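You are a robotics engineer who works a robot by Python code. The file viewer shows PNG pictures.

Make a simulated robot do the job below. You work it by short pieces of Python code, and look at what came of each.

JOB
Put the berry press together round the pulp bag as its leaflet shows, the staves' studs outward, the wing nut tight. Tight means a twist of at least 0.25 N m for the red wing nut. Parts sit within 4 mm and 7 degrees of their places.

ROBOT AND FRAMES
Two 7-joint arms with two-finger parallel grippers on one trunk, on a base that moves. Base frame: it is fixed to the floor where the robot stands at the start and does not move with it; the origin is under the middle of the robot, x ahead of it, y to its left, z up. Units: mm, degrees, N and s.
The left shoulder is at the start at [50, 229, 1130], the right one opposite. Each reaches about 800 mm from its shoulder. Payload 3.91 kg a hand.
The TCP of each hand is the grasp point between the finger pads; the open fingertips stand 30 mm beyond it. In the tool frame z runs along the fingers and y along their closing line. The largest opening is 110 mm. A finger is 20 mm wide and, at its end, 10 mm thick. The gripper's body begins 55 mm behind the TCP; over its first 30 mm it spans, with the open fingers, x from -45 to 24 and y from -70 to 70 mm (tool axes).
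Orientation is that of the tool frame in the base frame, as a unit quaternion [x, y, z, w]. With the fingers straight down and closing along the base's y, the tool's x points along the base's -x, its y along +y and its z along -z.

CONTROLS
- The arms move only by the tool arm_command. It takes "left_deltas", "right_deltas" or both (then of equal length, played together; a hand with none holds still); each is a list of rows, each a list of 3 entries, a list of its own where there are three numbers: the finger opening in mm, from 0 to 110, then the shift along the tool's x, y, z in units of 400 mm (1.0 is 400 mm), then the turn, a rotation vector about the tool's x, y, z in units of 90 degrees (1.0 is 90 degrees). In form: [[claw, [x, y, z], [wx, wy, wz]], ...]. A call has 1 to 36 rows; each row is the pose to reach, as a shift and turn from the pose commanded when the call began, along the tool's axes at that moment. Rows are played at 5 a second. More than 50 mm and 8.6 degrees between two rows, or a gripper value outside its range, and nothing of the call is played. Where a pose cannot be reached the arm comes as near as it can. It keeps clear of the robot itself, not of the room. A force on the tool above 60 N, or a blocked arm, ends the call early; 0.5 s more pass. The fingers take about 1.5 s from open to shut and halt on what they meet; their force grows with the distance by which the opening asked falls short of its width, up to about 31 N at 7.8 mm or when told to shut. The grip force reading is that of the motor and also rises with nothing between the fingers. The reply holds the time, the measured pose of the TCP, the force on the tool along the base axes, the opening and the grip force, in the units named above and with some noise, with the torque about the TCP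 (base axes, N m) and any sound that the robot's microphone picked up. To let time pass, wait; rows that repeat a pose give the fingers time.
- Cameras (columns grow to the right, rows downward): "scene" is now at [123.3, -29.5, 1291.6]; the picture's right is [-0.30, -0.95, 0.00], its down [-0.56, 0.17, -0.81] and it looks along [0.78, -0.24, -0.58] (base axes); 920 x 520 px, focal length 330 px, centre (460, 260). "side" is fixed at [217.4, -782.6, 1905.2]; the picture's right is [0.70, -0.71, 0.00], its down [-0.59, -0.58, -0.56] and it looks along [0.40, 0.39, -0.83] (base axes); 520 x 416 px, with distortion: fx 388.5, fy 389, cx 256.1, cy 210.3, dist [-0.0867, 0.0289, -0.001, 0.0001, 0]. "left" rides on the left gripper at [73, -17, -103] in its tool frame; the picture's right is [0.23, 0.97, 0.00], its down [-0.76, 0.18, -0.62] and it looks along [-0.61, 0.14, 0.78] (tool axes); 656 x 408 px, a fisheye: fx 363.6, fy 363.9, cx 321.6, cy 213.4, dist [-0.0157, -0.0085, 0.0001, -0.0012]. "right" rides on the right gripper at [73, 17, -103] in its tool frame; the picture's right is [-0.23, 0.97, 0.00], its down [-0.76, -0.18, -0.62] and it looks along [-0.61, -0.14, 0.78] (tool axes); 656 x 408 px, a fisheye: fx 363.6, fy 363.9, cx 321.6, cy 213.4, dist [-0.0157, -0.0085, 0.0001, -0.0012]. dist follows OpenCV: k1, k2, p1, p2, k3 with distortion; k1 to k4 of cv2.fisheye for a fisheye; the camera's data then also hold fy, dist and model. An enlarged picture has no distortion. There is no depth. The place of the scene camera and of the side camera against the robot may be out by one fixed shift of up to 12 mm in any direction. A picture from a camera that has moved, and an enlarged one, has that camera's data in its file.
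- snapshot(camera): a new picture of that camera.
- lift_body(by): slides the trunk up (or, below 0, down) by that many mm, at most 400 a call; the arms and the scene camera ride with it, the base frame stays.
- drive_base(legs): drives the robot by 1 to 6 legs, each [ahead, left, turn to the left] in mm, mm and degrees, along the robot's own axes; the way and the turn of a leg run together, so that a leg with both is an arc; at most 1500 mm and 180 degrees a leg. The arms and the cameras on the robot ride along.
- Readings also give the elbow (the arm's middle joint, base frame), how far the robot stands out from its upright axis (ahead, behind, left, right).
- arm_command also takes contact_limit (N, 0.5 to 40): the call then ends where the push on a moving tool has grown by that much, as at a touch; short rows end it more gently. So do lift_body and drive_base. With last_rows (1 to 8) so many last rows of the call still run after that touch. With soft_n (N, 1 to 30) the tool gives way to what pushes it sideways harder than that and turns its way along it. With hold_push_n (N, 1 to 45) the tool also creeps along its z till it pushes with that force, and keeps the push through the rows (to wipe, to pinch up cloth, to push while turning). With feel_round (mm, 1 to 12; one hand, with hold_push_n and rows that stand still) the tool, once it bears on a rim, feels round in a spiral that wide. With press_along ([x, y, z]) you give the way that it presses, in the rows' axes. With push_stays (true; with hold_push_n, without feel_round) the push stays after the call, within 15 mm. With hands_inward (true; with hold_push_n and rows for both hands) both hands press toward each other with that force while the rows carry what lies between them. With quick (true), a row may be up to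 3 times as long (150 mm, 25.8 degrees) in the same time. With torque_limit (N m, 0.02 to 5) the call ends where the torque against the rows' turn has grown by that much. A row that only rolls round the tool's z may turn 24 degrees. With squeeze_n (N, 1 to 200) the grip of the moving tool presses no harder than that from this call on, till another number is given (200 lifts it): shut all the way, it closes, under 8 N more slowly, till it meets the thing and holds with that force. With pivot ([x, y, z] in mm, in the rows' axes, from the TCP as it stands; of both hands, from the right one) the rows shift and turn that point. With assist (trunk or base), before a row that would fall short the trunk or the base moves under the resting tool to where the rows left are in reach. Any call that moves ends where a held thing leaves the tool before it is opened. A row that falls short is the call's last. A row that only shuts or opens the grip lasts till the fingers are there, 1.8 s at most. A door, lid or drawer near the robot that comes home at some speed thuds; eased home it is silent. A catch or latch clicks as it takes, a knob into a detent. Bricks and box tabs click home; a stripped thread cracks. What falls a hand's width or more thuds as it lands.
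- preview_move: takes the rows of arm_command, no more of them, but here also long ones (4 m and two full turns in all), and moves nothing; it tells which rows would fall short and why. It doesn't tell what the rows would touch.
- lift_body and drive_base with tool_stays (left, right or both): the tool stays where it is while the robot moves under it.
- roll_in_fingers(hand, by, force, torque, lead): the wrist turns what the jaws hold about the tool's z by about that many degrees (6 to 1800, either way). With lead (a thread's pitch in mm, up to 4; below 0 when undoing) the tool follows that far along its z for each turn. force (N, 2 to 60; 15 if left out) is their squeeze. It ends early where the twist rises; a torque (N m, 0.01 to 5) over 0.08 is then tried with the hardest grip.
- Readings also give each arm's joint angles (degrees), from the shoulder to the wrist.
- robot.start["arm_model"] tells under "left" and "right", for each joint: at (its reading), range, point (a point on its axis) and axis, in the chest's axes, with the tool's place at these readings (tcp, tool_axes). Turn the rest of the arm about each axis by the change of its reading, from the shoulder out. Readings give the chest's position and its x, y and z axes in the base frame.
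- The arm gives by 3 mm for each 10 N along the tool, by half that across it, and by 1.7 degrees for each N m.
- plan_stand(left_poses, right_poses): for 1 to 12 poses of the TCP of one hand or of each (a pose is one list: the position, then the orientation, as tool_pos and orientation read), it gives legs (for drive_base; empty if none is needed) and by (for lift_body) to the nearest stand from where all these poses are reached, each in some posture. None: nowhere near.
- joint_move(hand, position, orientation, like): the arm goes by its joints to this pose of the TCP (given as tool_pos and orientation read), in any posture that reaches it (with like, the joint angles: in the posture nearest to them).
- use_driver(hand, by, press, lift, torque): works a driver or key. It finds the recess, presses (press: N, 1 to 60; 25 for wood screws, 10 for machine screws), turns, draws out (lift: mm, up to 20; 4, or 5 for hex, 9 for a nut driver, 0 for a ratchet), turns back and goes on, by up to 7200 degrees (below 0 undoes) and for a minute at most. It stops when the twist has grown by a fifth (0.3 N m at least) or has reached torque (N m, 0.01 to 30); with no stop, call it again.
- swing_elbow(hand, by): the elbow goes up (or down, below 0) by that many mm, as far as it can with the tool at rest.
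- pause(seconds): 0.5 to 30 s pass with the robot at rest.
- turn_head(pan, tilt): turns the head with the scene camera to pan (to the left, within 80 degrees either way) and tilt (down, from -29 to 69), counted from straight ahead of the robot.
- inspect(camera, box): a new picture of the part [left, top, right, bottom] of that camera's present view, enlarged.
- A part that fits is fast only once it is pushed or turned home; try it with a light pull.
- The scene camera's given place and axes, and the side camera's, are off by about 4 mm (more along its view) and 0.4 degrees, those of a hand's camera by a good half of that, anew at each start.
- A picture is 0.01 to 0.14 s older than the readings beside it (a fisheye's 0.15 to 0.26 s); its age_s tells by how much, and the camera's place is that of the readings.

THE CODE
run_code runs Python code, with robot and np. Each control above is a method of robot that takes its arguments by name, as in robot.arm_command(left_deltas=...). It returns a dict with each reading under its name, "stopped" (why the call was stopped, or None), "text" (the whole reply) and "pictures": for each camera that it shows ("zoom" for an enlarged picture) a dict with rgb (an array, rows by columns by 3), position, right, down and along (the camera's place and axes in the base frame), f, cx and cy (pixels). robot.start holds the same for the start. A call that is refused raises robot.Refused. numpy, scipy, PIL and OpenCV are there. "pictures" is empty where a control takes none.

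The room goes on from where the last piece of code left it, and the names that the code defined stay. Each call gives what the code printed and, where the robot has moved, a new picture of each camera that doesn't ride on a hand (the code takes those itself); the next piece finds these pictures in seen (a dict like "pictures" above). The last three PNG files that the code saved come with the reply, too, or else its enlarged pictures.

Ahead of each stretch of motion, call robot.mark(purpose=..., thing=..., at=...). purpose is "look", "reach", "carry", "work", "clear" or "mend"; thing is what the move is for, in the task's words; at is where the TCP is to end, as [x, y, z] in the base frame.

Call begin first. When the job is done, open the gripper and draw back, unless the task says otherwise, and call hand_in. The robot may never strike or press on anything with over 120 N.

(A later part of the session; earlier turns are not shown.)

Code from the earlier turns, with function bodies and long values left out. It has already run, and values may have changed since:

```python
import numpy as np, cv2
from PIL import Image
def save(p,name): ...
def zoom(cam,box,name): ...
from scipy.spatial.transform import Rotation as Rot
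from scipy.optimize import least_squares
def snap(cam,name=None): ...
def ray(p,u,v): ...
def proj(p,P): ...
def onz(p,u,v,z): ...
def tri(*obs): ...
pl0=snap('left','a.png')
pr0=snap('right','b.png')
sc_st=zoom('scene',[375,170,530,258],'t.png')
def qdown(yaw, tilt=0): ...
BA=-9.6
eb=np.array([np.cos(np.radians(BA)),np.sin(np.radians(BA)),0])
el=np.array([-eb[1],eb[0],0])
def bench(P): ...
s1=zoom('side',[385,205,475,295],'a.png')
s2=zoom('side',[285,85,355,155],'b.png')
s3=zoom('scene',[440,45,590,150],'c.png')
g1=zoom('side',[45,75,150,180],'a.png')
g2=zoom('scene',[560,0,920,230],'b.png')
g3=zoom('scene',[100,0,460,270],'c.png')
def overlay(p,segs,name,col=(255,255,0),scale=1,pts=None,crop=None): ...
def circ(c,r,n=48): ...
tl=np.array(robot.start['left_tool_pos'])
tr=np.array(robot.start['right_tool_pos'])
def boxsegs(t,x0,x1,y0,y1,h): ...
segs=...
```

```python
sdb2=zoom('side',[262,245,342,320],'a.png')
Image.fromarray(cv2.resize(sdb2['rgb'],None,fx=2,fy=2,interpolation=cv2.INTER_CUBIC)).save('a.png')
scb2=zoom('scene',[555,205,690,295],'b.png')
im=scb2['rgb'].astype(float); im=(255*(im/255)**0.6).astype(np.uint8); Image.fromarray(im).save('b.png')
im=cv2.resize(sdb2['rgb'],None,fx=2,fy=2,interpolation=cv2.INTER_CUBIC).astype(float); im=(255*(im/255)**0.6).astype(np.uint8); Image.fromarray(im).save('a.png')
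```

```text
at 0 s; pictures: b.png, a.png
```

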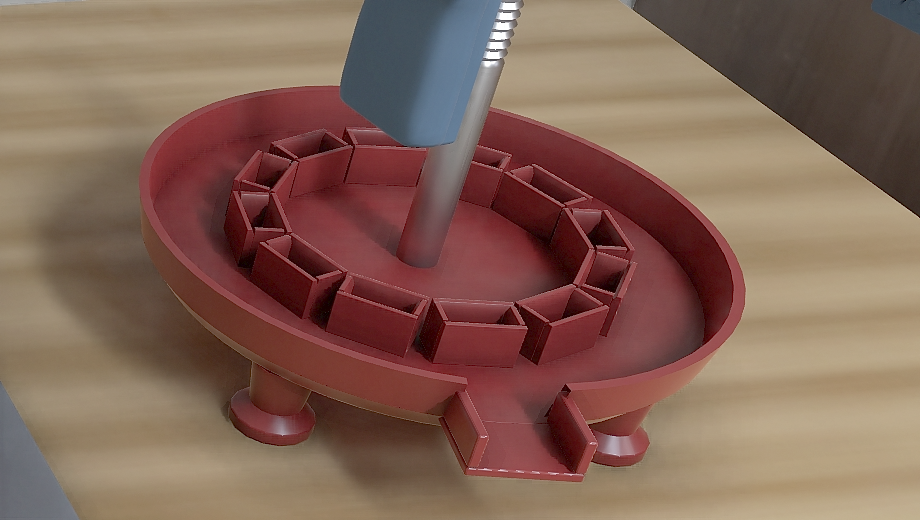

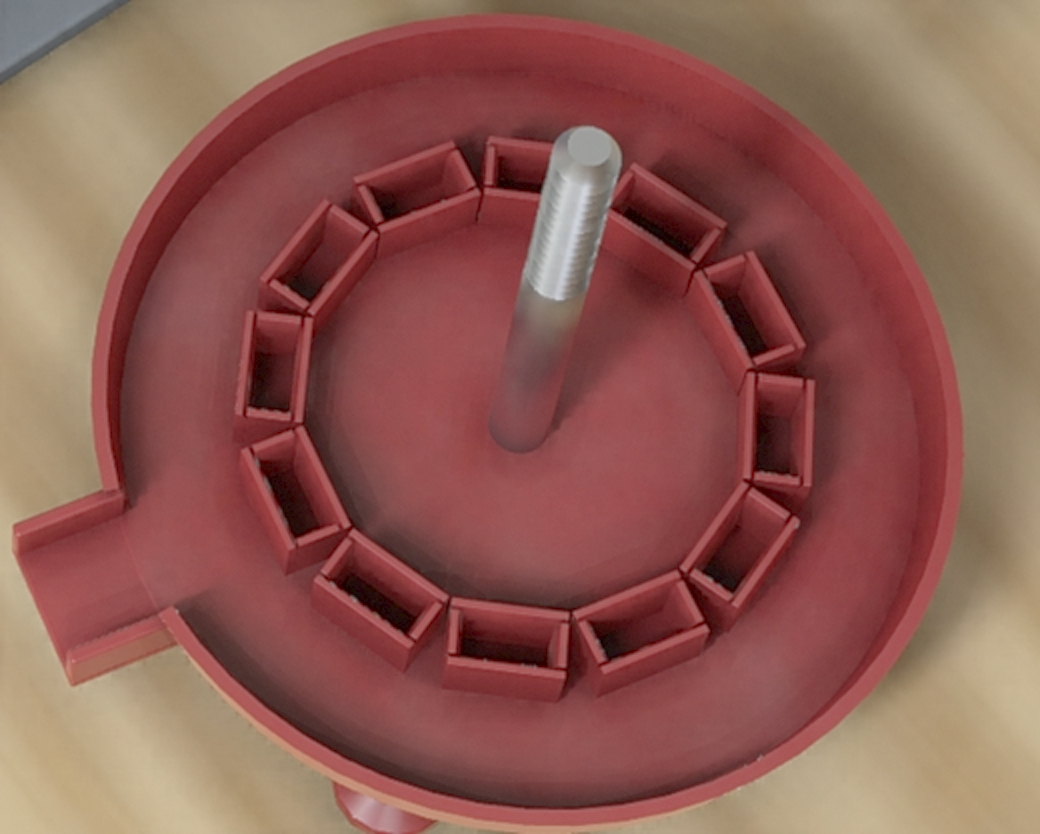

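```python
sdpts={(0,'o',-1):(240,449),(0,'o',1):(294,547),(0,'i',-1):(302,425),(0,'i',1):(350,528),
(1,'o',-1):(319,573),(1,'o',1):(414,642),(1,'i',-1):(353,531),(1,'i',1):(447,598),
(2,'o',-1):(445,656),(2,'o',1):(566,672),(2,'i',-1):(451,598),(2,'i',1):(571,613),
(3,'o',-1):(597,664),(3,'o',1):(707,622),(3,'i',-1):(576,613),(3,'i',1):(680,571),
(4,'o',-1):(734,608),(4,'o',1):(799,520),(4,'i',-1):(682,568),(4,'i',1):(749,485),
(5,'o',-1):(811,487),(5,'o',1):(815,379),(5,'i',-1):(751,481),(5,'i',1):(756,373),
(6,'o',-1):(805,346),(6,'o',1):(750,252),(6,'i',-1):(754,368),(6,'i',1):(698,270),
(7,'o',-1):(726,225),(7,'o',1):(634,164),(8,'o',1):(489,137),
(9,'o',-1):(455,142),(9,'o',1):(354,178),(9,'i',-1):(480,189),(9,'i',1):(376,228),
(10,'o',-1):(328,200),(10,'o',1):(261,279),(10,'i',-1):(373,231),(10,'i',1):(308,312),
(11,'o',-1):(247,310),(11,'o',1):(236,415),(11,'i',-1):(305,316),(11,'i',1):(295,421)}
scpts={(0,'o',-1):(443,323),(0,'o',1):(527,327),(0,'i',-1):(433,298),(0,'i',1):(516,302),(11,'o',-1):(337,293),(11,'o',1):(421,318),(11,'i',-1):(348,273),(11,'i',1):(430,297),
(10,'o',-1):(259,243),(10,'o',1):(316,280),(10,'i',-1):(292,233),(10,'i',1):(345,271),(1,'o',-1):(550,324),(1,'o',1):(608,308),(1,'i',-1):(517,302),(1,'i',1):(573,285),(2,'o',-1):(617,293),(2,'o',1):(636,263),(3,'o',-1):(633,250),(3,'o',1):(606,210),(6,'o',1):(345,127),(7,'o',1):(271,141),(7,'o',-1):(326,129)}
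def corner(x,k,io,s):
    a=np.radians(x[3]+30*k); r=x[4] if io=='o' else x[5]
    return np.array([x[0]+r*np.cos(a)-s*x[6]*np.sin(a),x[1]+r*np.sin(a)+s*x[6]*np.cos(a),x[2]])
def res(x):
    o=[]
    for k,uv in sdpts.items(): o+=list(proj(sdb2,corner(x,*k))[0]-((np.array(uv)+.5)/2-.5))
    for k,uv in scpts.items(): o+=list((proj(scb2,corner(x,*k)+x[7]*nrm)[0]-uv)/2)
    return o
nrm=np.cross(ray(sdb2,260,200)[1],ray(scb2,430,230)[1]); nrm/=np.linalg.norm(nrm)
s=least_squares(res,[627,-563,890,190,66,52,14,0]); print(s.x, np.std(s.fun), nrm)
ringx=s.x
print('floor centre',tri((scb2,419,255),(sdb2,517/2,428/2)))
print('spout',tri((scb2,466,472),(sdb2,20/2,572/2)),tri((scb2,583,479),(sdb2,73/2,685/2)))
print('socket bottom',tri((scb2,513,366),(sdb2,288/2,574/2)),tri((scb2,527,327),(sdb2,294/2,547/2)))
```

```text
[ 632.7 -560.1  887.2  156.8   72.7   57.6   14.8   10.1] 0.9745304026733443 [-0.8 -0.4 -0.4]
floor centre (array([ 627.6, -562.6,  867.9]), [4.5, 4.5])
spout (array([ 512.4, -494.9,  862.1]), [2.3, 2.3]) (array([ 497.1, -527.3,  865.3]), [4.7, 4.7])
socket bottom (array([ 555.9, -546.9,  867.6]), [5.0, 5.0]) (array([ 556.4, -547.2,  885. ]), [5.0, 5.0])
at 0 s; pictures: none, as the robot has not moved
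```

```python
AM=robot.start['arm_model']
class Arm:
    def __init__(s,h):
        m=AM[h]; s.h=h; s.q0=np.array(m['at']); s.rng=np.array(m['range']); s.p=np.array(m['point']); s.a=np.array(m['axis']); s.a/=np.linalg.norm(s.a,axis=1)[:,None]
        s.t=np.array(m['tcp']); s.R=np.array(m['tool_axes']).T
        s.K=[np.array([[0,-a[2],a[1]],[a[2],0,-a[0]],[-a[1],a[0],0]]) for a in s.a]; s.K2=[k@k for k in s.K]
    def fk(s,q,full=False):
        R=np.eye(3); t=np.zeros(3); P=[];A=[]
        d=np.radians(q-s.q0)
        for i in range(7):
            P.append(R@s.p[i]+t); A.append(R@s.a[i])
            Ri=np.eye(3)+np.sin(d[i])*s.K[i]+(1-np.cos(d[i]))*s.K2[i]
            t=t+R@(s.p[i]-Ri@s.p[i]); R=R@Ri
        T=R@s.t+t; Rt=R@s.R
        return (T,Rt,np.array(P),np.array(A)) if full else (T,Rt)
    def ik(s,T,R,q,it=60,cen=0.15):
        q=np.array(q,float); mid=s.rng.mean(1); half=(s.rng[:,1]-s.rng[:,0])/2
        for i in range(it):
            t,r,P,A=s.fk(q,True)
            e=np.r_[(T-t)/200,cv2.Rodrigues(R@r.T)[0].ravel()]
            J=np.r_[np.cross(A,t-P).T/200,A.T]
            Jp=J.T@np.linalg.inv(J@J.T+1e-3*np.eye(6))
            u=(q-mid)/half
            dq=Jp@e+(np.eye(7)-Jp@J)@(-cen*u**5)*(1 if i<it-4 else 0)
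            n=np.abs(dq).max()
            if n>0.35: dq*=0.35/n
            q=np.clip(q+np.degrees(dq),s.rng[:,0],s.rng[:,1])
        t,r=s.fk(q); err=np.linalg.norm(T-t)+200*np.linalg.norm(cv2.Rodrigues(R@r.T)[0])
        return q,err
ARM={h:Arm(h) for h in ('left','right')}
def tochest(P,R,stand):
    d,l,hd,z=stand; o=eb*d+el*l+np.array([0,0,z]); C=Rot.from_euler('z',BA+hd,degrees=True).as_matrix()
    return C.T@(np.array(P)-o), C.T@R
def fromb(d,l,z): return eb*d+el*l+np.array([0,0,z])
def margin(h,q): return np.minimum(q-ARM[h].rng[:,0],ARM[h].rng[:,1]-q)
def path_ik(h,poses,stand,q):
    out=[]
    for (P0,y0,t0),(P1,y1,t1) in zip(poses[:-1],poses[1:]):
        n=int(max(3,abs(y1-y0)/15,np.linalg.norm(np.array(P1)-P0)/60)); worst=0; mm=999
        for u in np.linspace(0,1,n+1)[1:]:
            P=np.array(P0)*(1-u)+np.array(P1)*u; R=qdown(y0+(y1-y0)*u,t0+(t1-t0)*u).as_matrix()
            q,e=ARM[h].ik(*tochest(P,R,stand),q,it=16); worst=max(worst,e); mm=min(mm,margin(h,q).min())
        out.append((q.copy(),worst,mm))
    return out
C0=np.array([630,-561,0.])
def sock(app,z=970): a=np.radians(app-90); return C0+[65*np.cos(a),65*np.sin(a),z]
import time; t0=time.time()
stand=(320,-230,0,1180)
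seeds={'left':np.array([30,40,-30,90,0,30,0.]),'right':np.array([30,40,30,90,0,30,0.])}
for h in ('left','right'):
  for tilt in (30,55):
    P=fromb(884 if tilt==30 else 958,-110,945)
    q,e=ARM[h].ik(*tochest(P,qdown(BA,tilt).as_matrix(),stand),seeds[h],it=100)
    print(h,tilt,'pick',q,round(e,1))
    for app in np.arange(-203.2,220,30):
        if tilt==55 and abs(app)>140: continue
        o=path_ik(h,[(P,BA,tilt),(fromb(760,-150,1100),BA,tilt),(sock(app,1080),app,tilt),(sock(app),app,tilt)],stand,q)
        print('  ',round(app),o[-1][0],'err',round(max(x[1] for x in o),1),'marg',round(min(x[2] for x in o)))
print(time.time()-t0)
```

```text
left 30 pick [ 58.6  27.5 -60.4  95.8  38.1 -87.9  54.6] 0.0
   -203 [  84.   -23.   -88.9   23.6  104.2 -109.5 -136.8] err 103.3 marg 0
   -173 [ 81.6 -11.8 -86.6  58.5 110.3 -91.9 -93.1] err 0.0 marg 11
   -143 [ 78.   -3.7 -84.2  79.3 100.8 -75.7 -53.9] err 0.0 marg 18
   -113 [ 79.3  -3.5 -87.9  90.5  85.  -63.3 -11.2] err 0.0 marg 18
   -83 [ 83.6 -10.7 -93.   91.2  68.  -62.4  32.6] err 0.0 marg 12
   -53 [ 85.9 -21.7 -95.3  81.2  59.8 -71.5  65.1] err 0.0 marg 1
   -23 [ 83.5 -23.  -93.7  64.7  55.2 -84.6  85.8] err 130.5 marg 0
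   7 [ 83.1 -23.  -93.1  46.9  56.2 -94.9 103.8] err 252.6 marg 0
   37 [  84.1  -23.   -94.4   24.6   62.  -101.6  118.9] err 366.9 marg 0
   67 [ 78.1 -23.  -53.4   2.  118.8 -59.2 -99.7] err 813.3 marg 0
   97 [  85.4  -23.   -93.1   22.1   82.4 -115.   168.9] err 263.0 marg 0
   127 [  84.9  -23.   -90.     2.    86.3 -113.9  172. ] err 482.6 marg 0
   157 [ 102.1  -23.  -145.3   32.6  164.   -94.4  172. ] err 231.8 marg 0
   187 [ 109.   -23.  -146.7   47.5  164.   -84.9  172. ] err 341.6 marg 0
   217 [ 111.6  -23.  -146.    54.9  164.   -77.4  172. ] err 474.2 marg 0
left 55 pick [ 39.3  13.6 -37.2  89.    1.  -68.4  38.8] 0.0
   -113 [ 60.5   5.9 -77.6  96.5  82.  -49.5 -25. ] err 29.9 marg 0
   -83 [ 63.4  -0.1 -87.  103.6  35.5 -50.8  36. ] err 29.9 marg 0
   -53 [ 68.2 -14.9 -94.3  95.1  17.3 -73.   73.3] err 29.9 marg 0
   -23 [ 66.9 -23.  -94.3  74.2  13.8 -92.4  89.4] err 119.2 marg 0
   7 [  67.7  -23.   -92.9   51.4   16.7 -107.6  103.2] err 294.3 marg 0
   37 [  71.4  -23.   -91.6   36.1   26.5 -115.   119.6] err 377.2 marg 0
   67 [ 97.1 -23.  -45.7   4.6  34.6 115.  125.2] err 1594.8 marg 0
   97 [  74.2  -23.    -2.2    2.   -45.9 -115.   148.4] err 444.4 marg 0
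   127 [  78.   -23.    79.1   24.1 -102.8 -115.   161.9] err 496.2 marg 0
right 30 pick [ 75.1 -10.7 -81.5  59.3  43.6 -81.2  70.3] 0.0
   -203 [ 129.8    4.6 -147.    92.5  164.   -65.8  172. ] err 289.8 marg 0
   -173 [ 133.5   -1.4 -147.   100.8  164.   -64.2  172. ] err 214.5 marg 0
   -143 [ 134.7    0.1 -147.   110.   146.3  -61.5  172. ] err 116.4 marg 0
   -113 [ 133.4    9.9 -147.   122.3  117.5  -63.7  172. ] err 30.3 marg 0
   -83 [ 105.4   43.1 -116.7  134.5   78.2  -99.5  163.7] err 0.0 marg 8
   -53 [  94.8   60.3 -107.   141.8   57.1  -98.   125.9] err 0.0 marg 1
   -23 [ 81.9  75.1 -92.9 140.6  50.4 -80.3  83.6] err 0.0 marg 3
   7 [ 76.3  79.8 -85.4 131.6  62.8 -61.3  41.5] err 0.0 marg 12
   37 [ 73.9  75.1 -80.8 118.8  85.  -56.5  -3.4] err 0.0 marg 18
   67 [ 71.7  65.1 -75.6 105.8 101.1 -66.2 -40.7] err 0.0 marg 18
   97 [ 74.   54.  -76.3  95.3 108.5 -79.8 -68.6] err 0.0 marg 18
   127 [ 80.7  44.8 -84.7  89.7 113.4 -89.7 -92.1] err 0.0 marg 15
   157 [  87.3   37.8  -94.3   90.6  115.3  -96.2 -113.4] err 0.0 marg 9
   187 [  93.1   33.6 -102.3   97.7  113.1  -99.8 -132.9] err 0.0 marg 6
   217 [  98.4   32.4 -108.4  109.1  106.5 -101.1 -151.7] err 0.0 marg 5
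right 55 pick [ 66.5 -14.1 -76.   50.    8.4 -66.6  72.9] 0.0
   -113 [ 125.7   -7.3 -147.   111.2  124.9  -80.5  172. ] err 50.4 marg 0
   -83 [ 110.4   18.5 -132.5  129.8   82.8 -105.6  172. ] err 28.2 marg 0
   -53 [  95.1   44.2 -123.9  144.    36.7 -115.   145.1] err 42.9 marg 0
   -23 [ 63.2  76.  -92.9 144.    6.2 -83.5  96.7] err 98.7 marg 0
   7 [ 62.1  89.  -87.4 138.3  17.8 -37.   68.6] err 17.9 marg 0
   37 [ 62.6  84.8 -81.8 120.9  97.9 -21.6 -23.9] err 0.0 marg 6
   67 [ 48.3  69.3 -57.3 102.  123.6 -53.6 -65.6] err 0.0 marg 6
   97 [ 53.   51.2 -52.9  84.8 121.6 -85.1 -81.4] err 0.0 marg 6
   127 [  68.5   40.1  -72.6   72.8  127.1 -101.9 -100.8] err 0.0 marg 6
4.333472728729248
at 0 s; pictures: none, as the robot has not moved
```

```python
def tors_clear(h,q):
    t,r,P,A=ARM[h].fk(q,True)
    pts=np.array([P[3]*(1-u)+P[5]*u for u in np.linspace(0,1,5)])
    # distance to a torso box
    lo=np.array([-150,-150,-500]);hi=np.array([140,150,250])
    return np.linalg.norm(np.maximum(0,np.maximum(lo-pts,pts-hi)),axis=1).min()
def best(h,P,R,stand):
    T,Rc=tochest(P,R,stand); b=(-99,None)
    for sd in ([60,30,-70,90,60,-60,0],[30,30,-20,90,10,-60,40],[90,10,-100,80,100,-80,-60]):
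        q,e=ARM[h].ik(T,Rc,np.array(sd,float),it=30,cen=0.3)
        m=min(margin(h,q).min(), q[3]-20,(tors_clear(h,q)-50)/2) if e<1 else -e/10
        if m>b[0]: b=(m,q)
    return b
cols=[66,7,-53,-112,-172,-231]
def evalstand(h,stand,places,cs):
    o=[]
    for c in cs:
        o.append(best(h,fromb(880,cols[c],945),qdown(BA,28).as_matrix(),stand)[0]); o.append(best(h,fromb(948,cols[c],945),qdown(BA,53).as_matrix(),stand)[0])
    for app,t in places:
        o.append(min(best(h,sock(app,z),qdown(app,t).as_matrix(),stand)[0] for z in (975,1060)))
    return np.round(o).astype(int)
t0=time.time()
for z in (1180,1260):
  for l in (-120,-200,-260,-320):
    st=(330,l,0,z)
    print(st,'R',evalstand('right',st,[(157,28),(127,28),(97,53),(67,53),(37,53),(7,53),(-23,53)],[3]),' L',evalstand('left',st,[(-173,28),(-143,28),(-113,53),(-83,53),(-53,53),(-23,53),(-23,28)],[0]))
print(time.time()-t0)
```

```text
(330, -120, 0, 1180) R [35 33  8 13 17 36 32 13 -3]  L [ 43  47 -22  -6   8   1 -18 -38 -39]
(330, -200, 0, 1180) R [ 20  18  13  18  25  40  21   3 -10]  L [ 43  47   5  13  23  16   1 -19 -21]
(330, -260, 0, 1180) R [  7   5  15  21  30  34  15  -2 -10]  L [45 50 18 24 34 26 11 -6 -6]
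(330, -320, 0, 1180) R [-12 -10  16  23  35  31  12  -4  -6]  L [50 54 21 34 29 21 20  6  7]
(330, -120, 0, 1260) R [33 30 15 20 22 38 35 16  1]  L [ 48  55 -26  -7   8   2 -18 -38 -42]
(330, -200, 0, 1260) R [18 15 18 24 30 42 24  6 -6]  L [ 48  55   4  13  23  16   2 -19 -22]
(330, -260, 0, 1260) R [ 5  0 20 27 35 36 18  1 -7]  L [50 58 17 24 34 27 12 -4 -6]
(330, -320, 0, 1260) R [-21 -24  21  29  39  33  14   0  -4]  L [55 62 26 35 32 23 20  7  7]
6.9063427448272705
at 0 s; pictures: none, as the robot has not moved
```

```python
def show(r,hs=('left','right')):
    print('t',r['time'],'stopped',r['stopped'],'base',r['robot x, y, heading'],'chest',r['chest position'])
    for h in hs:
        print(' ',h,r[h+'_tool_pos'],r[h+'_orientation'],'F',r[h+'_force'],'M',r[h+'_moment'],'gap',r[h+'_finger_gap'],r[h+'_grip_force'],'q',r[h+'_joint angles'])
robot.mark(purpose='reach',thing='staves',at=[640,-555,1261])
r=robot.lift_body(by=110); show(r)
r=robot.drive_base(legs=[[298,-156,-9.6]]); show(r); print(r['text'])
last=r
pl1=snap('left','a.png'); pr1=snap('right','b.png')
```

```text
t 1.9 stopped None base [-2.6, 1.2, 0.0] chest [1.1, -1.5, 1239.8]
  left [479.0, 33.3, 1216.4] [-0.001, 1.0, 0.001, 0.0] F [-1.0, -0.1, 0.4] M [-0.03, 0.03, -0.02] gap 109.8 0.0 q [105.7, 14.8, -81.7, 77.6, -77.4, 105.0, -114.3]
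  right [357.3, -322.4, 1260.9] [0.0, 1.0, 0.001, 0.0] F [1.0, 0.6, 0.3] M [0.0, 0.02, 0.01] gap 110.1 0.1 q [-8.4, 127.3, 28.1, 109.7, -49.7, 91.4, -147.5]
t 8.4 stopped stopped in leg 1: the robot was blocked (the scanner: something stands in the base's way); the commanded pose is now the measured one base [234.8, -142.5, -7.2] chest [232.3, -142.7, 1239.1]
  left [711.8, -171.1, 1216.9] [0.066, 0.998, 0.0, -0.001] F [0.5, -0.5, 0.7] M [-0.01, -0.02, 0.01] gap 109.8 0.1 q [105.7, 14.7, -81.7, 77.6, -77.3, 105.0, -114.3]
  right [543.1, -508.9, 1262.4] [0.067, 0.998, 0.0, 0.0] F [-0.8, -0.6, 0.2] M [0.0, 0.0, 0.02] gap 110.1 0.1 q [-8.4, 127.4, 28.1, 109.6, -49.6, 91.5, -147.6]
time: 8.4
left_tool_pos: [711.8, -171.1, 1216.9]
left_orientation: [0.066, 0.998, 0.0, -0.001]
left_force: [0.5, -0.5, 0.7]
left_moment: [-0.01, -0.02, 0.01]
left_finger_gap: 109.8
left_grip_force: 0.1
left_joint angles: [105.7, 14.7, -81.7, 77.6, -77.3, 105.0, -114.3]
left_elbow: [607.7, 98.8, 1326.6]
right_tool_pos: [543.1, -508.9, 1262.4]
right_orientation: [0.067, 0.998, 0.0, 0.0]
right_force: [-0.8, -0.6, 0.2]
right_moment: [0.0, 0.0, 0.02]
right_finger_gap: 110.1
right_grip_force: 0.1
right_joint angles: [-8.4, 127.4, 28.1, 109.6, -49.6, 91.5, -147.6]
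right_elbow: [265.4, -619.9, 1429.2]
trunk travel left (down, up): [-460.0, 43.0]
robot x, y, heading: [234.8, -142.5, -7.2]
stands out: [525.0, 295.0, 353.0, 544.0]
chest position: [232.3, -142.7, 1239.1]
chest axes: [[0.9913, -0.1314, 0.0], [0.1314, 0.9913, 0.0], [0.0, 0.0, 1.0]]
head pan, tilt: [-17.4, 35.6]
stops so far: 1
stopped in leg 1: the robot was blocked (the scanner: something stands in the base's way); the commanded pose is now the measured one
at 8 s; pictures: scene, side, a.png, b.png
```

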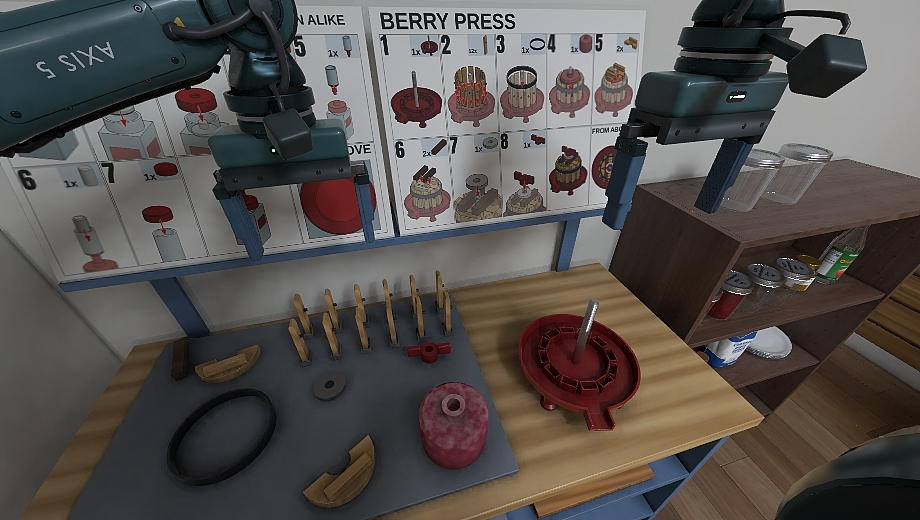

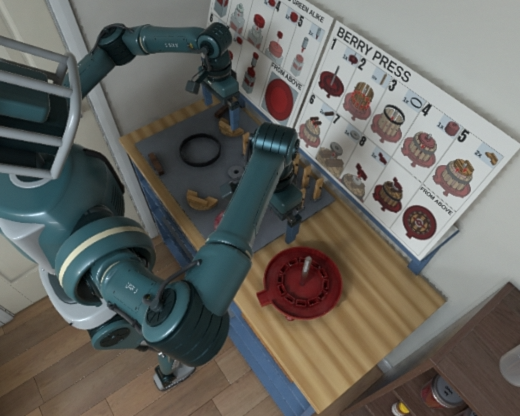

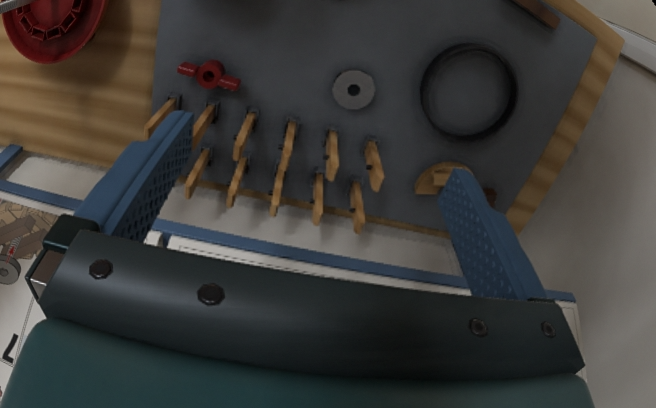

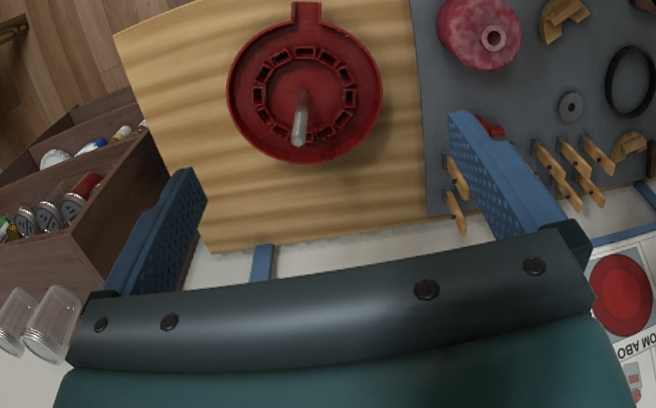

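```python
np.set_printoptions(precision=2,suppress=True)
def bright(p,name,g=0.65,scale=1):
    im=p['rgb']
    if scale!=1: im=cv2.resize(im,None,fx=scale,fy=scale,interpolation=cv2.INTER_CUBIC)
    Image.fromarray((255*(im/255.)**g).astype(np.uint8)).save(name)
def zm(cam,box):
    return robot.inspect(camera=cam,box=[float(b) for b in box])['pictures']['zoom']
for i in range(4):
    p=snap('right'); print(p['position'],np.round(p['along'],4).tolist())
for i in range(3):
    p=snap('scene'); print(p['position'],np.round(p['along'],4).tolist())
rb1=zm('right',[240,40,370,155]); bright(rb1,'a.png',scale=2)
print({k:v for k,v in rb1.items() if k!='rgb'})
ls1=zm('left',[225,95,400,240]); bright(ls1,'b.png',scale=2)
ss1=zm('scene',[280,262,470,375]); bright(ss1,'c.png')
```

```text
[ 473.1 -481.9 1365.3] [0.5833, -0.222, -0.7814]
[ 473.1 -481.9 1365.3] [0.5833, -0.222, -0.7814]
[ 473.1 -481.9 1365.3] [0.5833, -0.222, -0.7814]
[ 473.1 -481.9 1365.3] [0.5833, -0.222, -0.7814]
[ 350.1 -188.  1401.3] [0.7372, -0.3432, -0.5821]
[ 350.1 -188.  1401.3] [0.7372, -0.3432, -0.5821]
[ 350.1 -188.  1401.3] [0.7372, -0.3432, -0.5821]
{'position': array([ 473.1, -481.9, 1365.3]), 'right': array([ 0.36,  0.93, -0.  ]), 'down': array([ 0.73, -0.28,  0.62]), 'along': array([ 0.58, -0.22, -0.78]), 'f': 1659.1, 'cx': 413.5, 'cy': 901.6, 'age_s': 0.205}
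at 8 s; pictures: a.png, b.png, c.png
```

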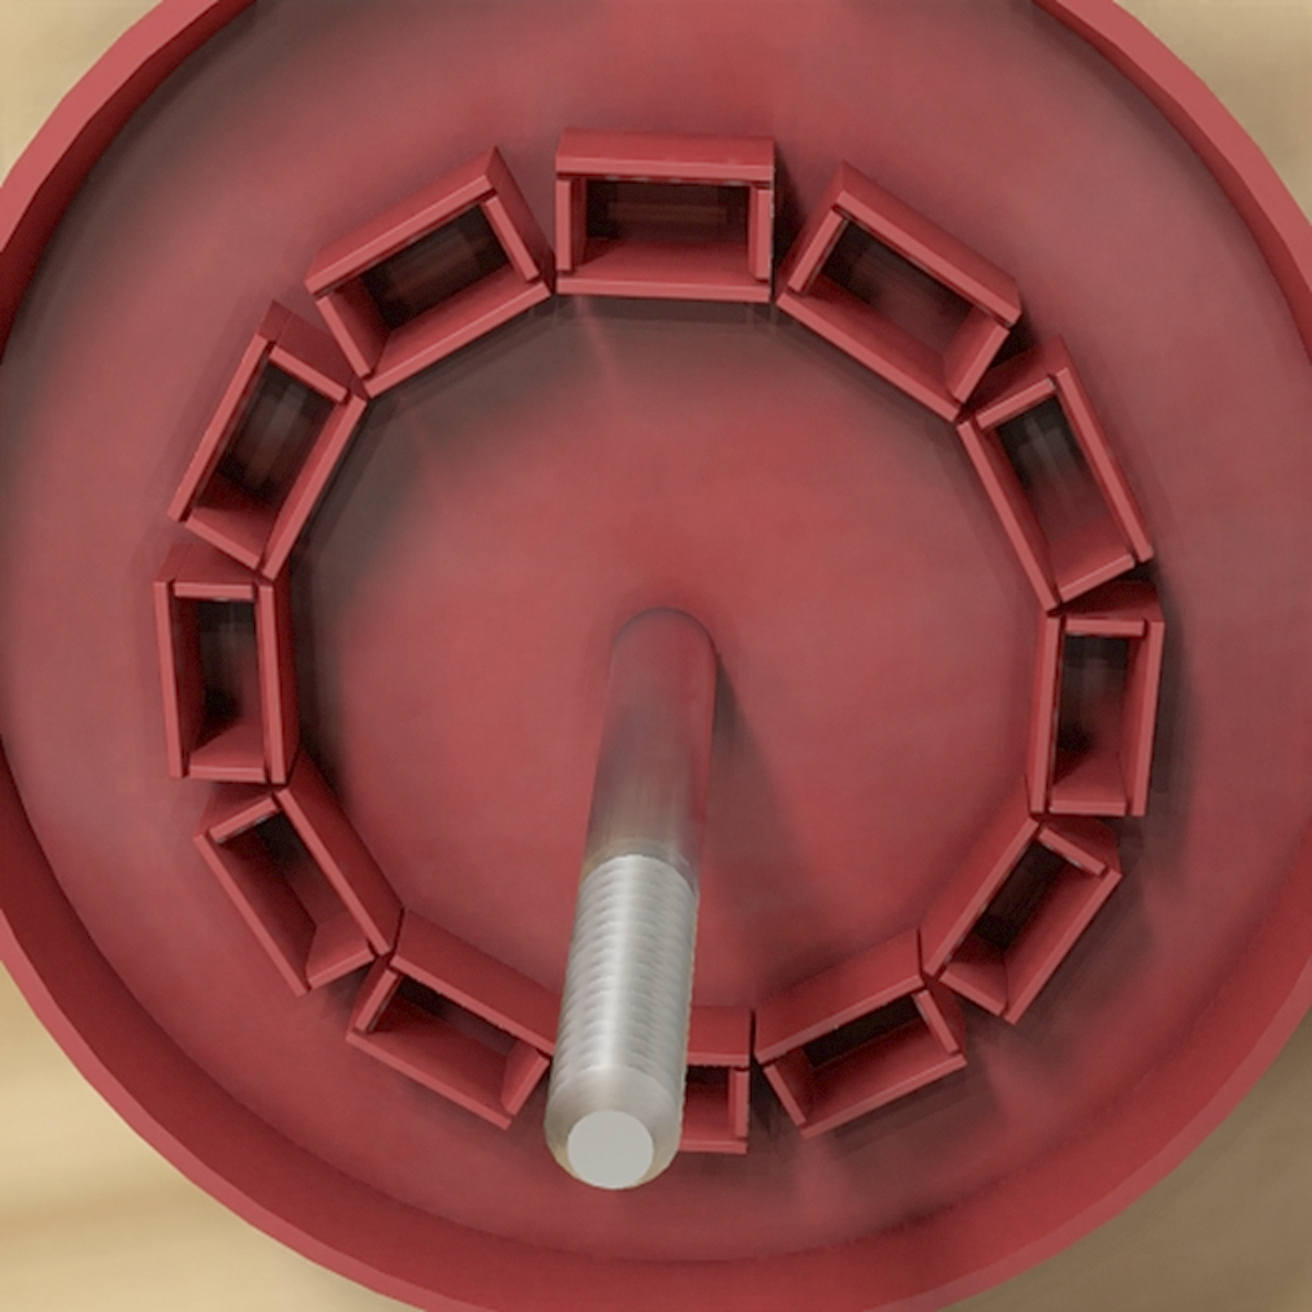

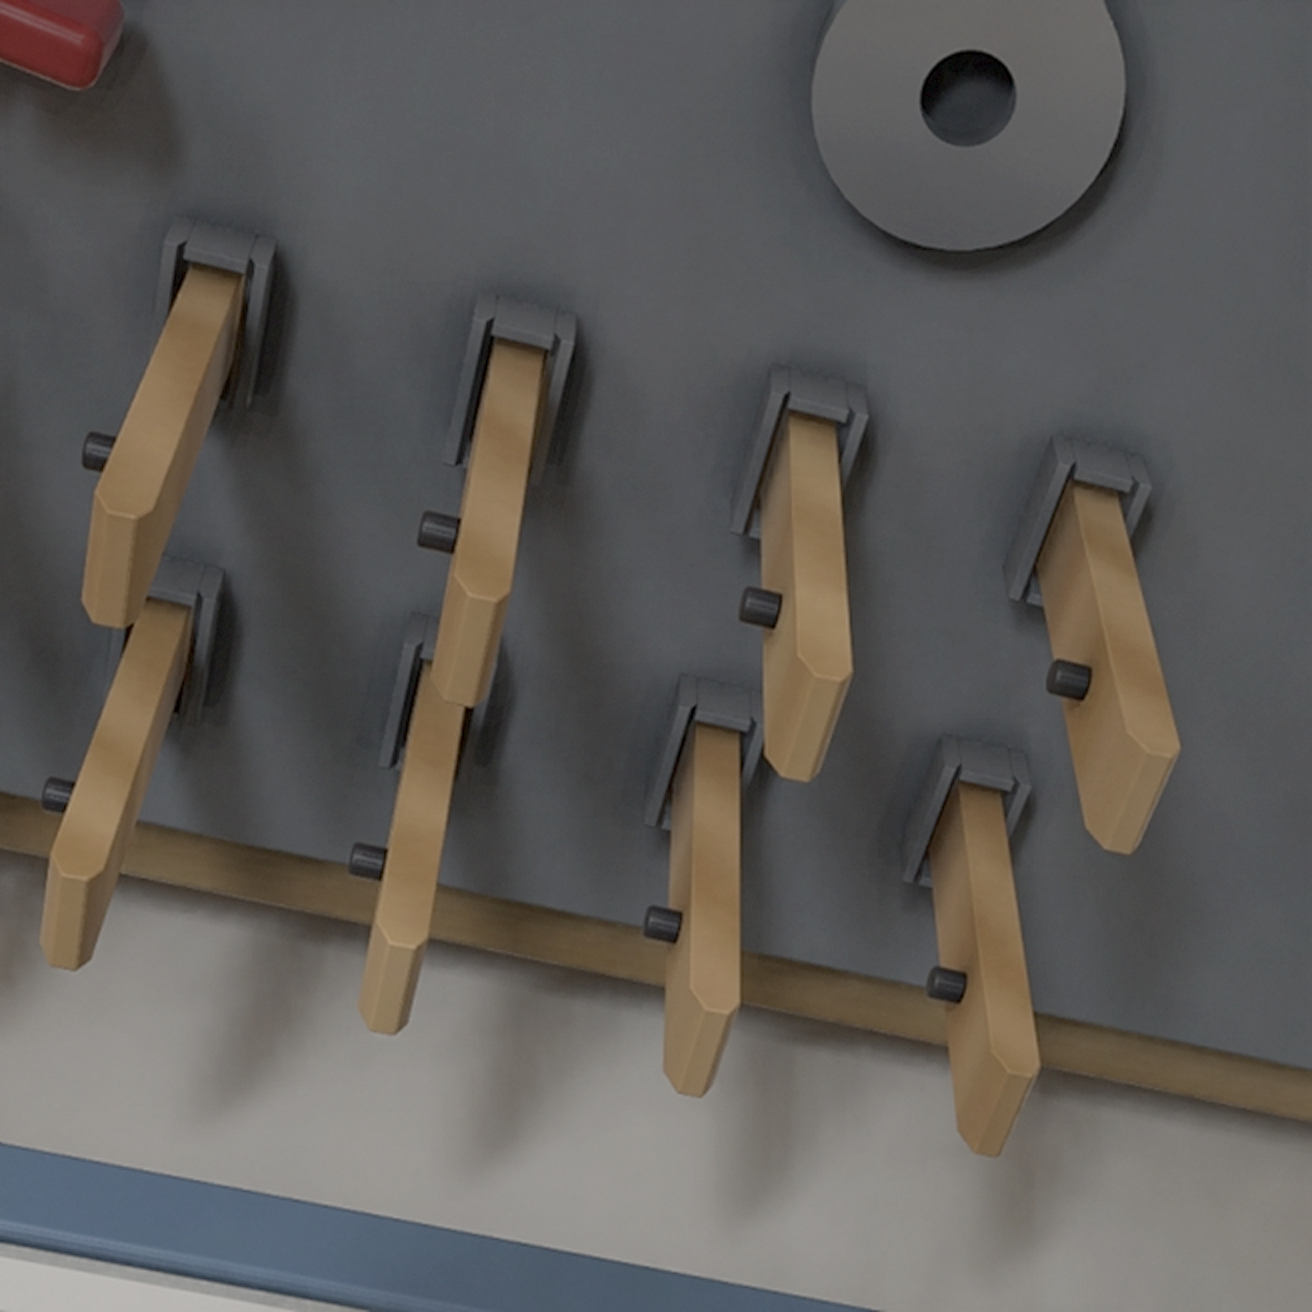

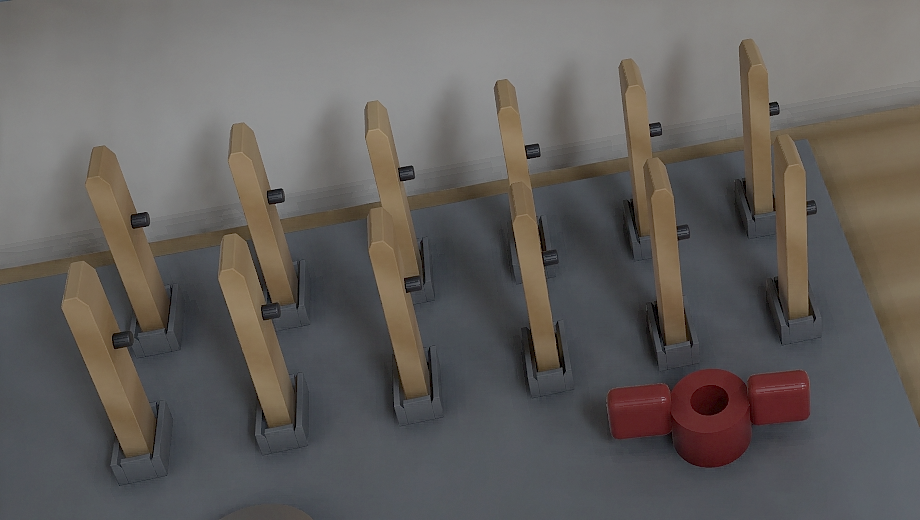

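```python
sb1=zm('scene',[515,290,650,435]); bright(sb1,'a.png',scale=1.6)
rs1=zm('right',[430,120,620,245]); bright(rs1,'b.png',scale=2)
bright(sc_st,'c.png',scale=1.5)
```

```text
at 8 s; pictures: a.png, b.png, c.png
```

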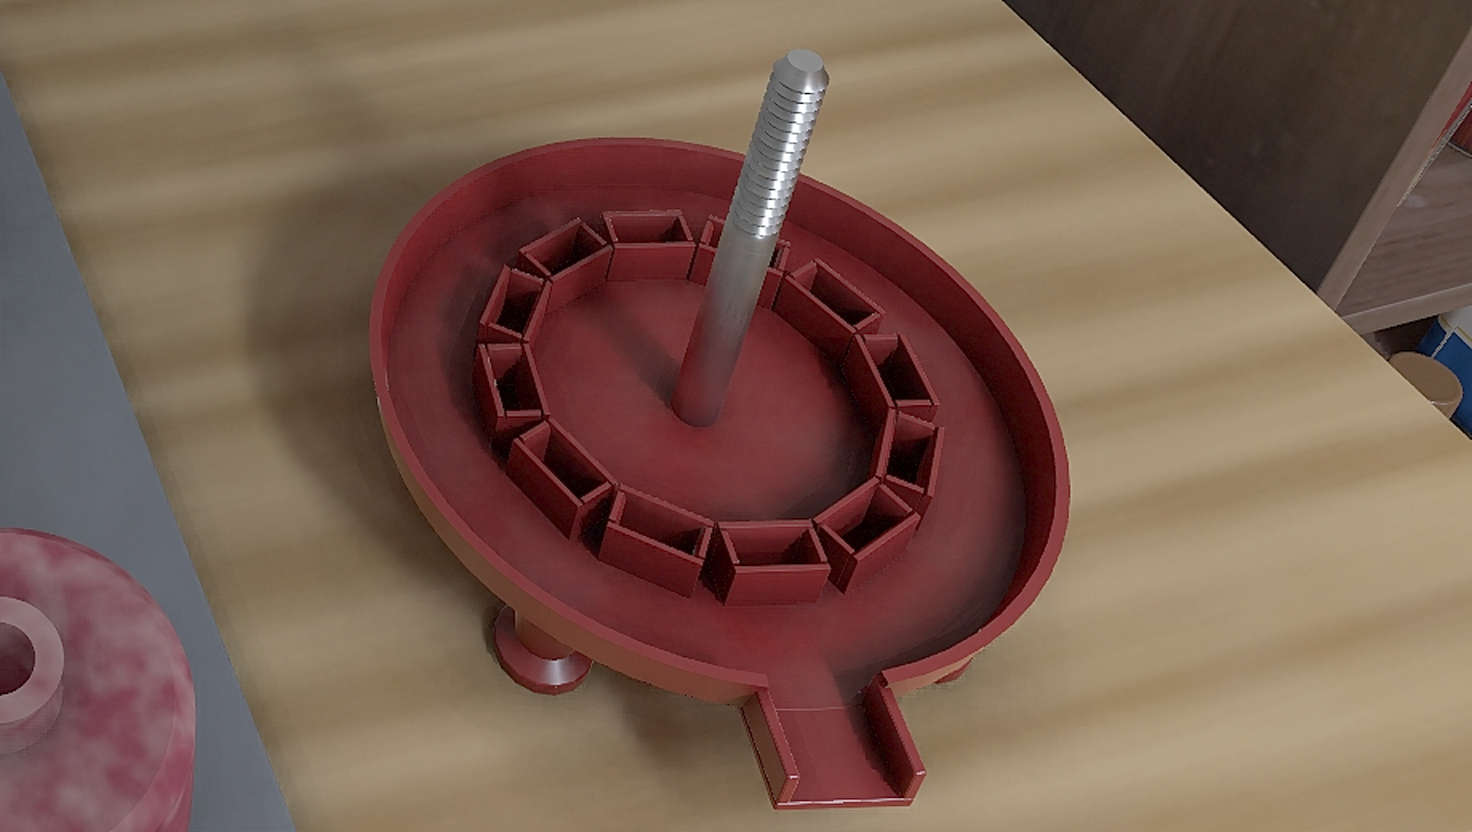

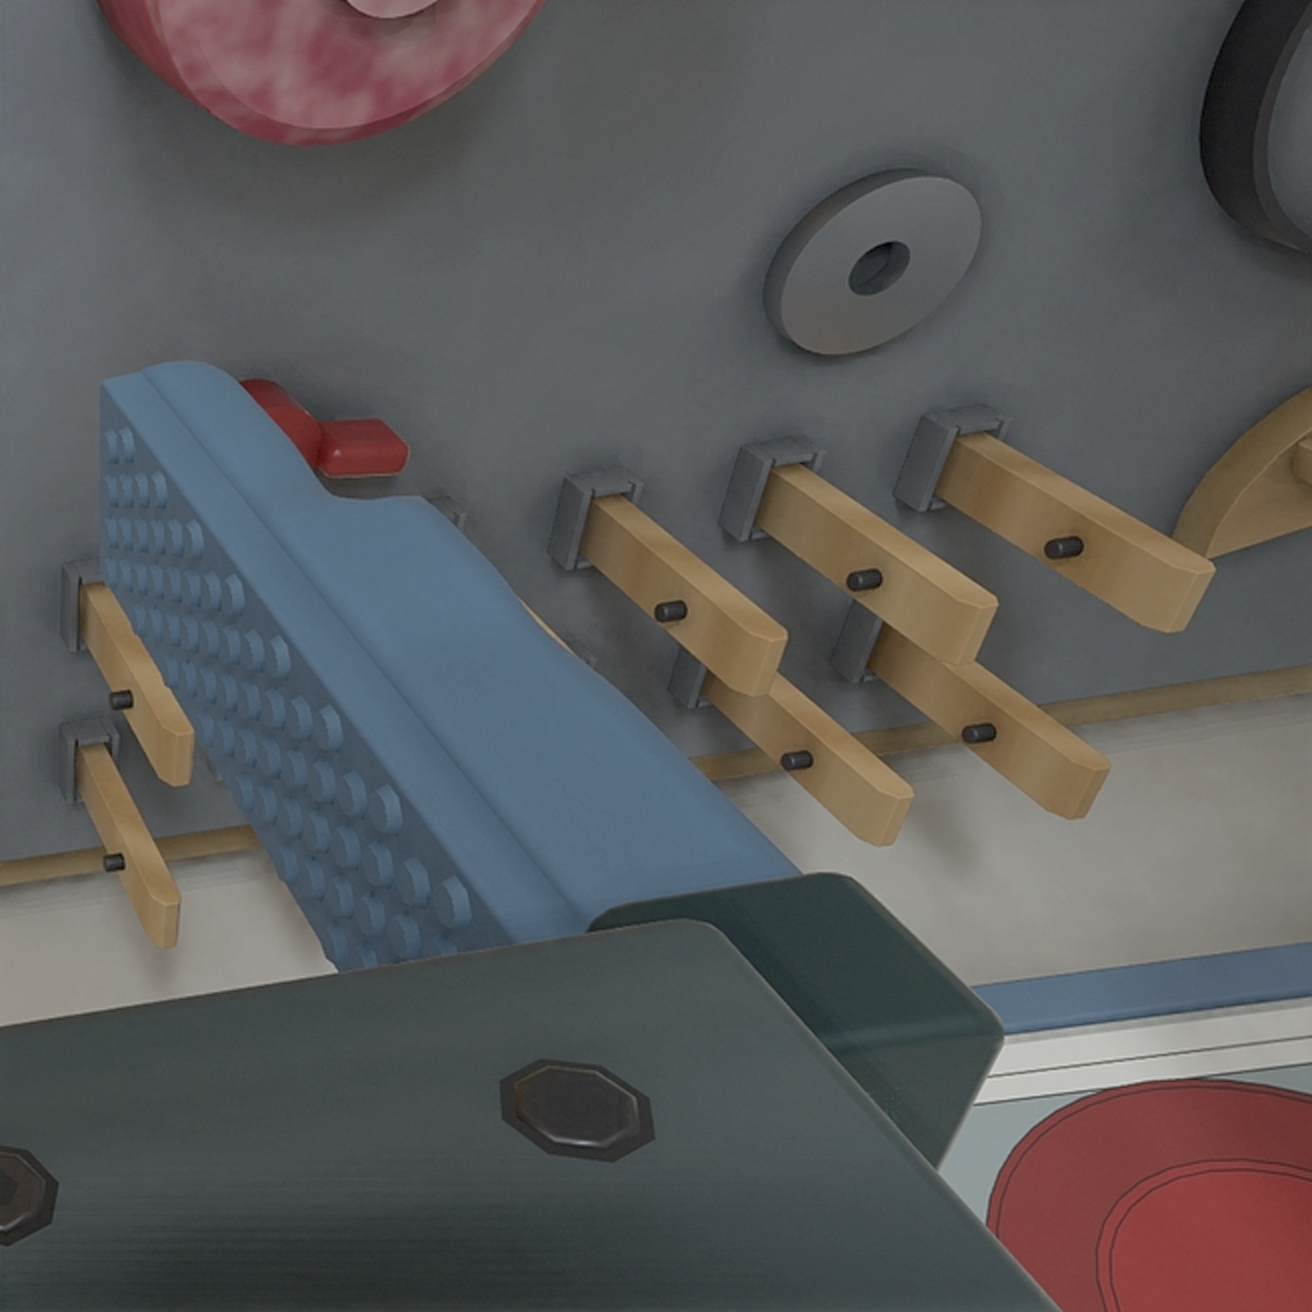

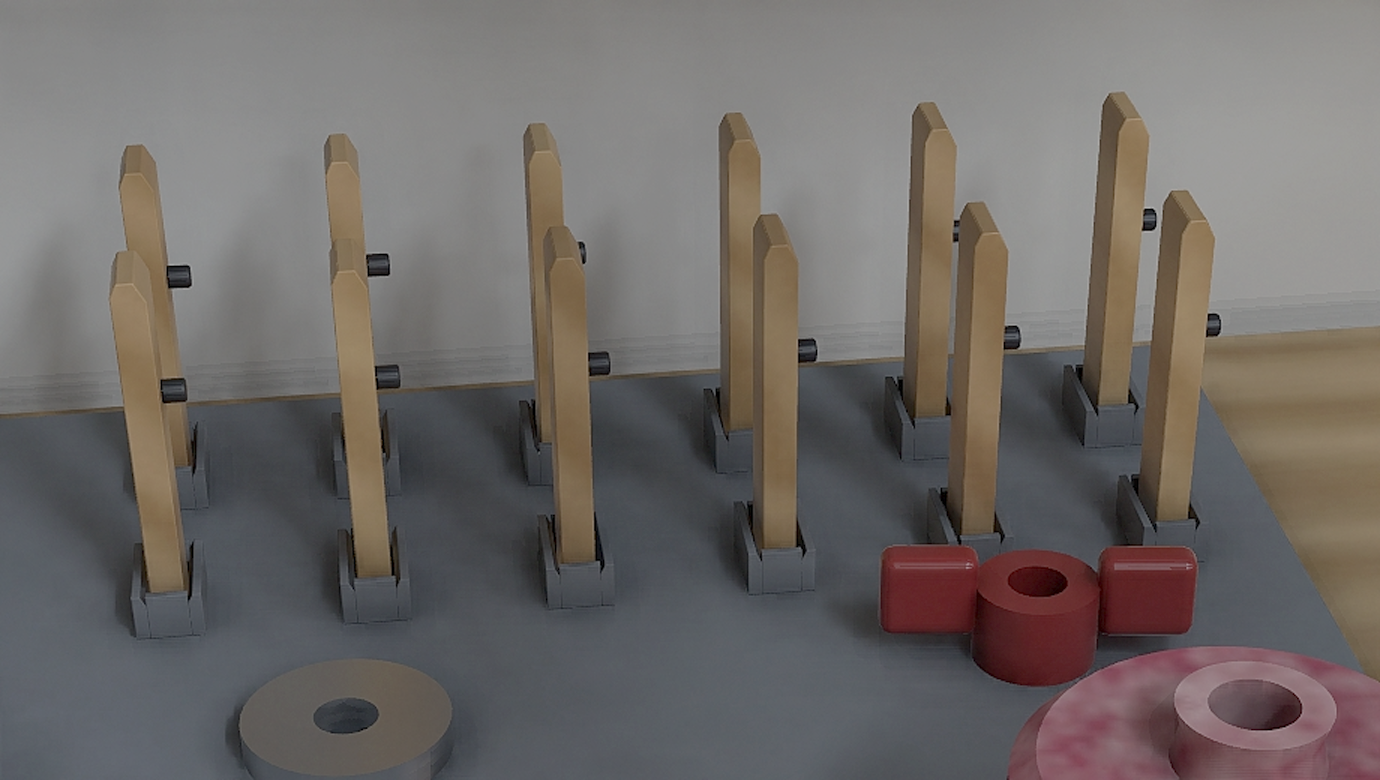

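```python
def crops(p,pts,name,half=16,sc=8,g=0.55):
    ims=[]
    for (u,v) in pts:
        M=np.array([[sc,0,-(u-half)*sc],[0,sc,-(v-half)*sc]],float)
        im=cv2.warpAffine(p['rgb'],M,(2*half*sc,2*half*sc),flags=cv2.INTER_CUBIC)
        im=(255*(im/255.)**g).astype(np.uint8); c=half*sc
        cv2.line(im,(c-5,c),(c+5,c),(255,255,0),1); cv2.line(im,(c,c-5),(c,c+5),(255,255,0),1); ims.append(im)
    return np.hstack(ims)
A=crops(pl1,[(101,269),(210,294),(478,327),(548,329)],'')
B=crops(pr1,[(100,325),(168,322),(427,290),(535,266)],'')
Cc=crops(pl1,[(192,112),(193,155),(452,169),(438,200)],'')
D=crops(pr1,[(191,167),(207,198),(448,112),(448,152)],'')
Image.fromarray(np.vstack([A,B,Cc,D])).save('a.png')
E=crops(g2,[(371,301),(417,297),(522,286),(562,283)],''); F=crops(g3,[(372,349),(420,344),(533,332),(577,328)],'')
Image.fromarray(np.vstack([E,F])).save('b.png')
```

```text
at 8 s; pictures: a.png, b.png
```

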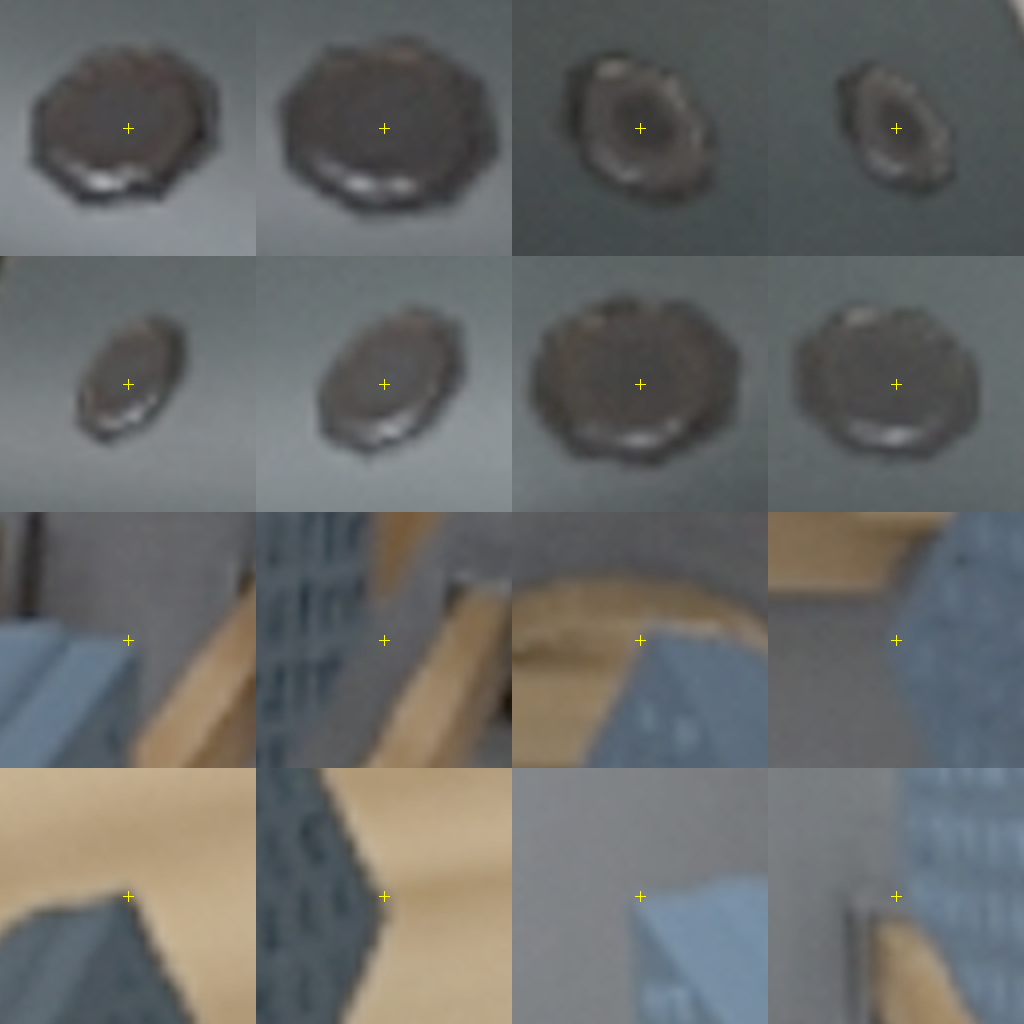

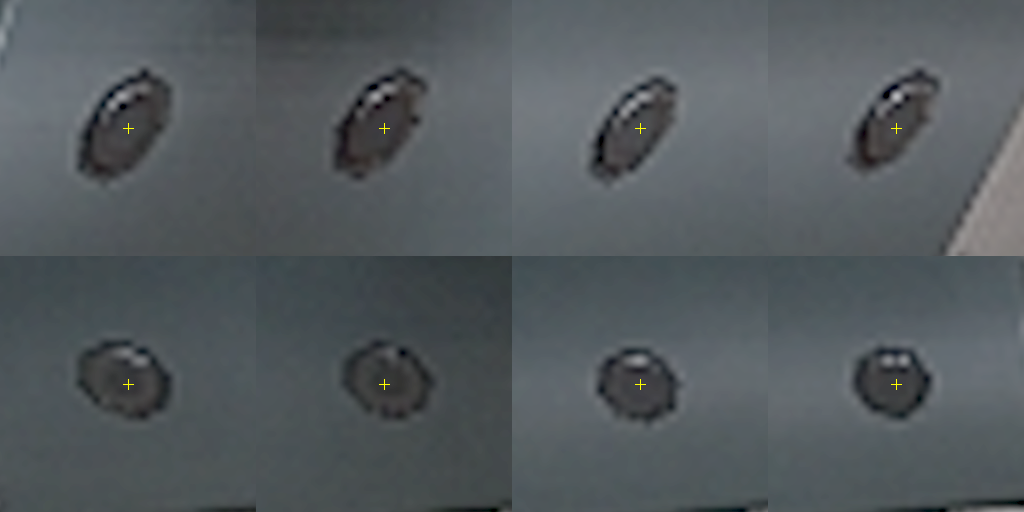

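```python
def camM(p): return np.array([p['right'],p['down'],p['along']],float).T
def toolpose(r,h): return np.array(r[h+'_tool_pos'],float), Rot.from_quat(r[h+'_orientation']).as_matrix()
for p,rr,h in [(pl0,robot.start,'left'),(pl1,last,'left'),(pr0,robot.start,'right'),(pr1,last,'right')]:
    T,R=toolpose(rr,h); print(h,R.T@(p['position']-T),np.round((R.T@camM(p)).T,4).tolist())
```

```text
left [  71.8   -16.29 -103.73] [[0.2283, 0.9736, 0.0016], [-0.7615, 0.1796, -0.6228], [-0.6066, 0.141, 0.7824]]
left [  71.88  -17.91 -104.05] [[0.2288, 0.9734, 0.0006], [-0.7605, 0.1792, -0.6242], [-0.6077, 0.1424, 0.7814]]
right [  72.3   17.5 -105. ] [[-0.2264, 0.9741, -0.0007], [-0.7617, -0.1775, -0.6231], [-0.6071, -0.1405, 0.7821]]
right [  72.98   17.4  -102.9 ] [[-0.2273, 0.9738, 0.0001], [-0.761, -0.1775, -0.624], [-0.6077, -0.142, 0.7814]]
at 8 s; pictures: none, as the robot has not moved
```

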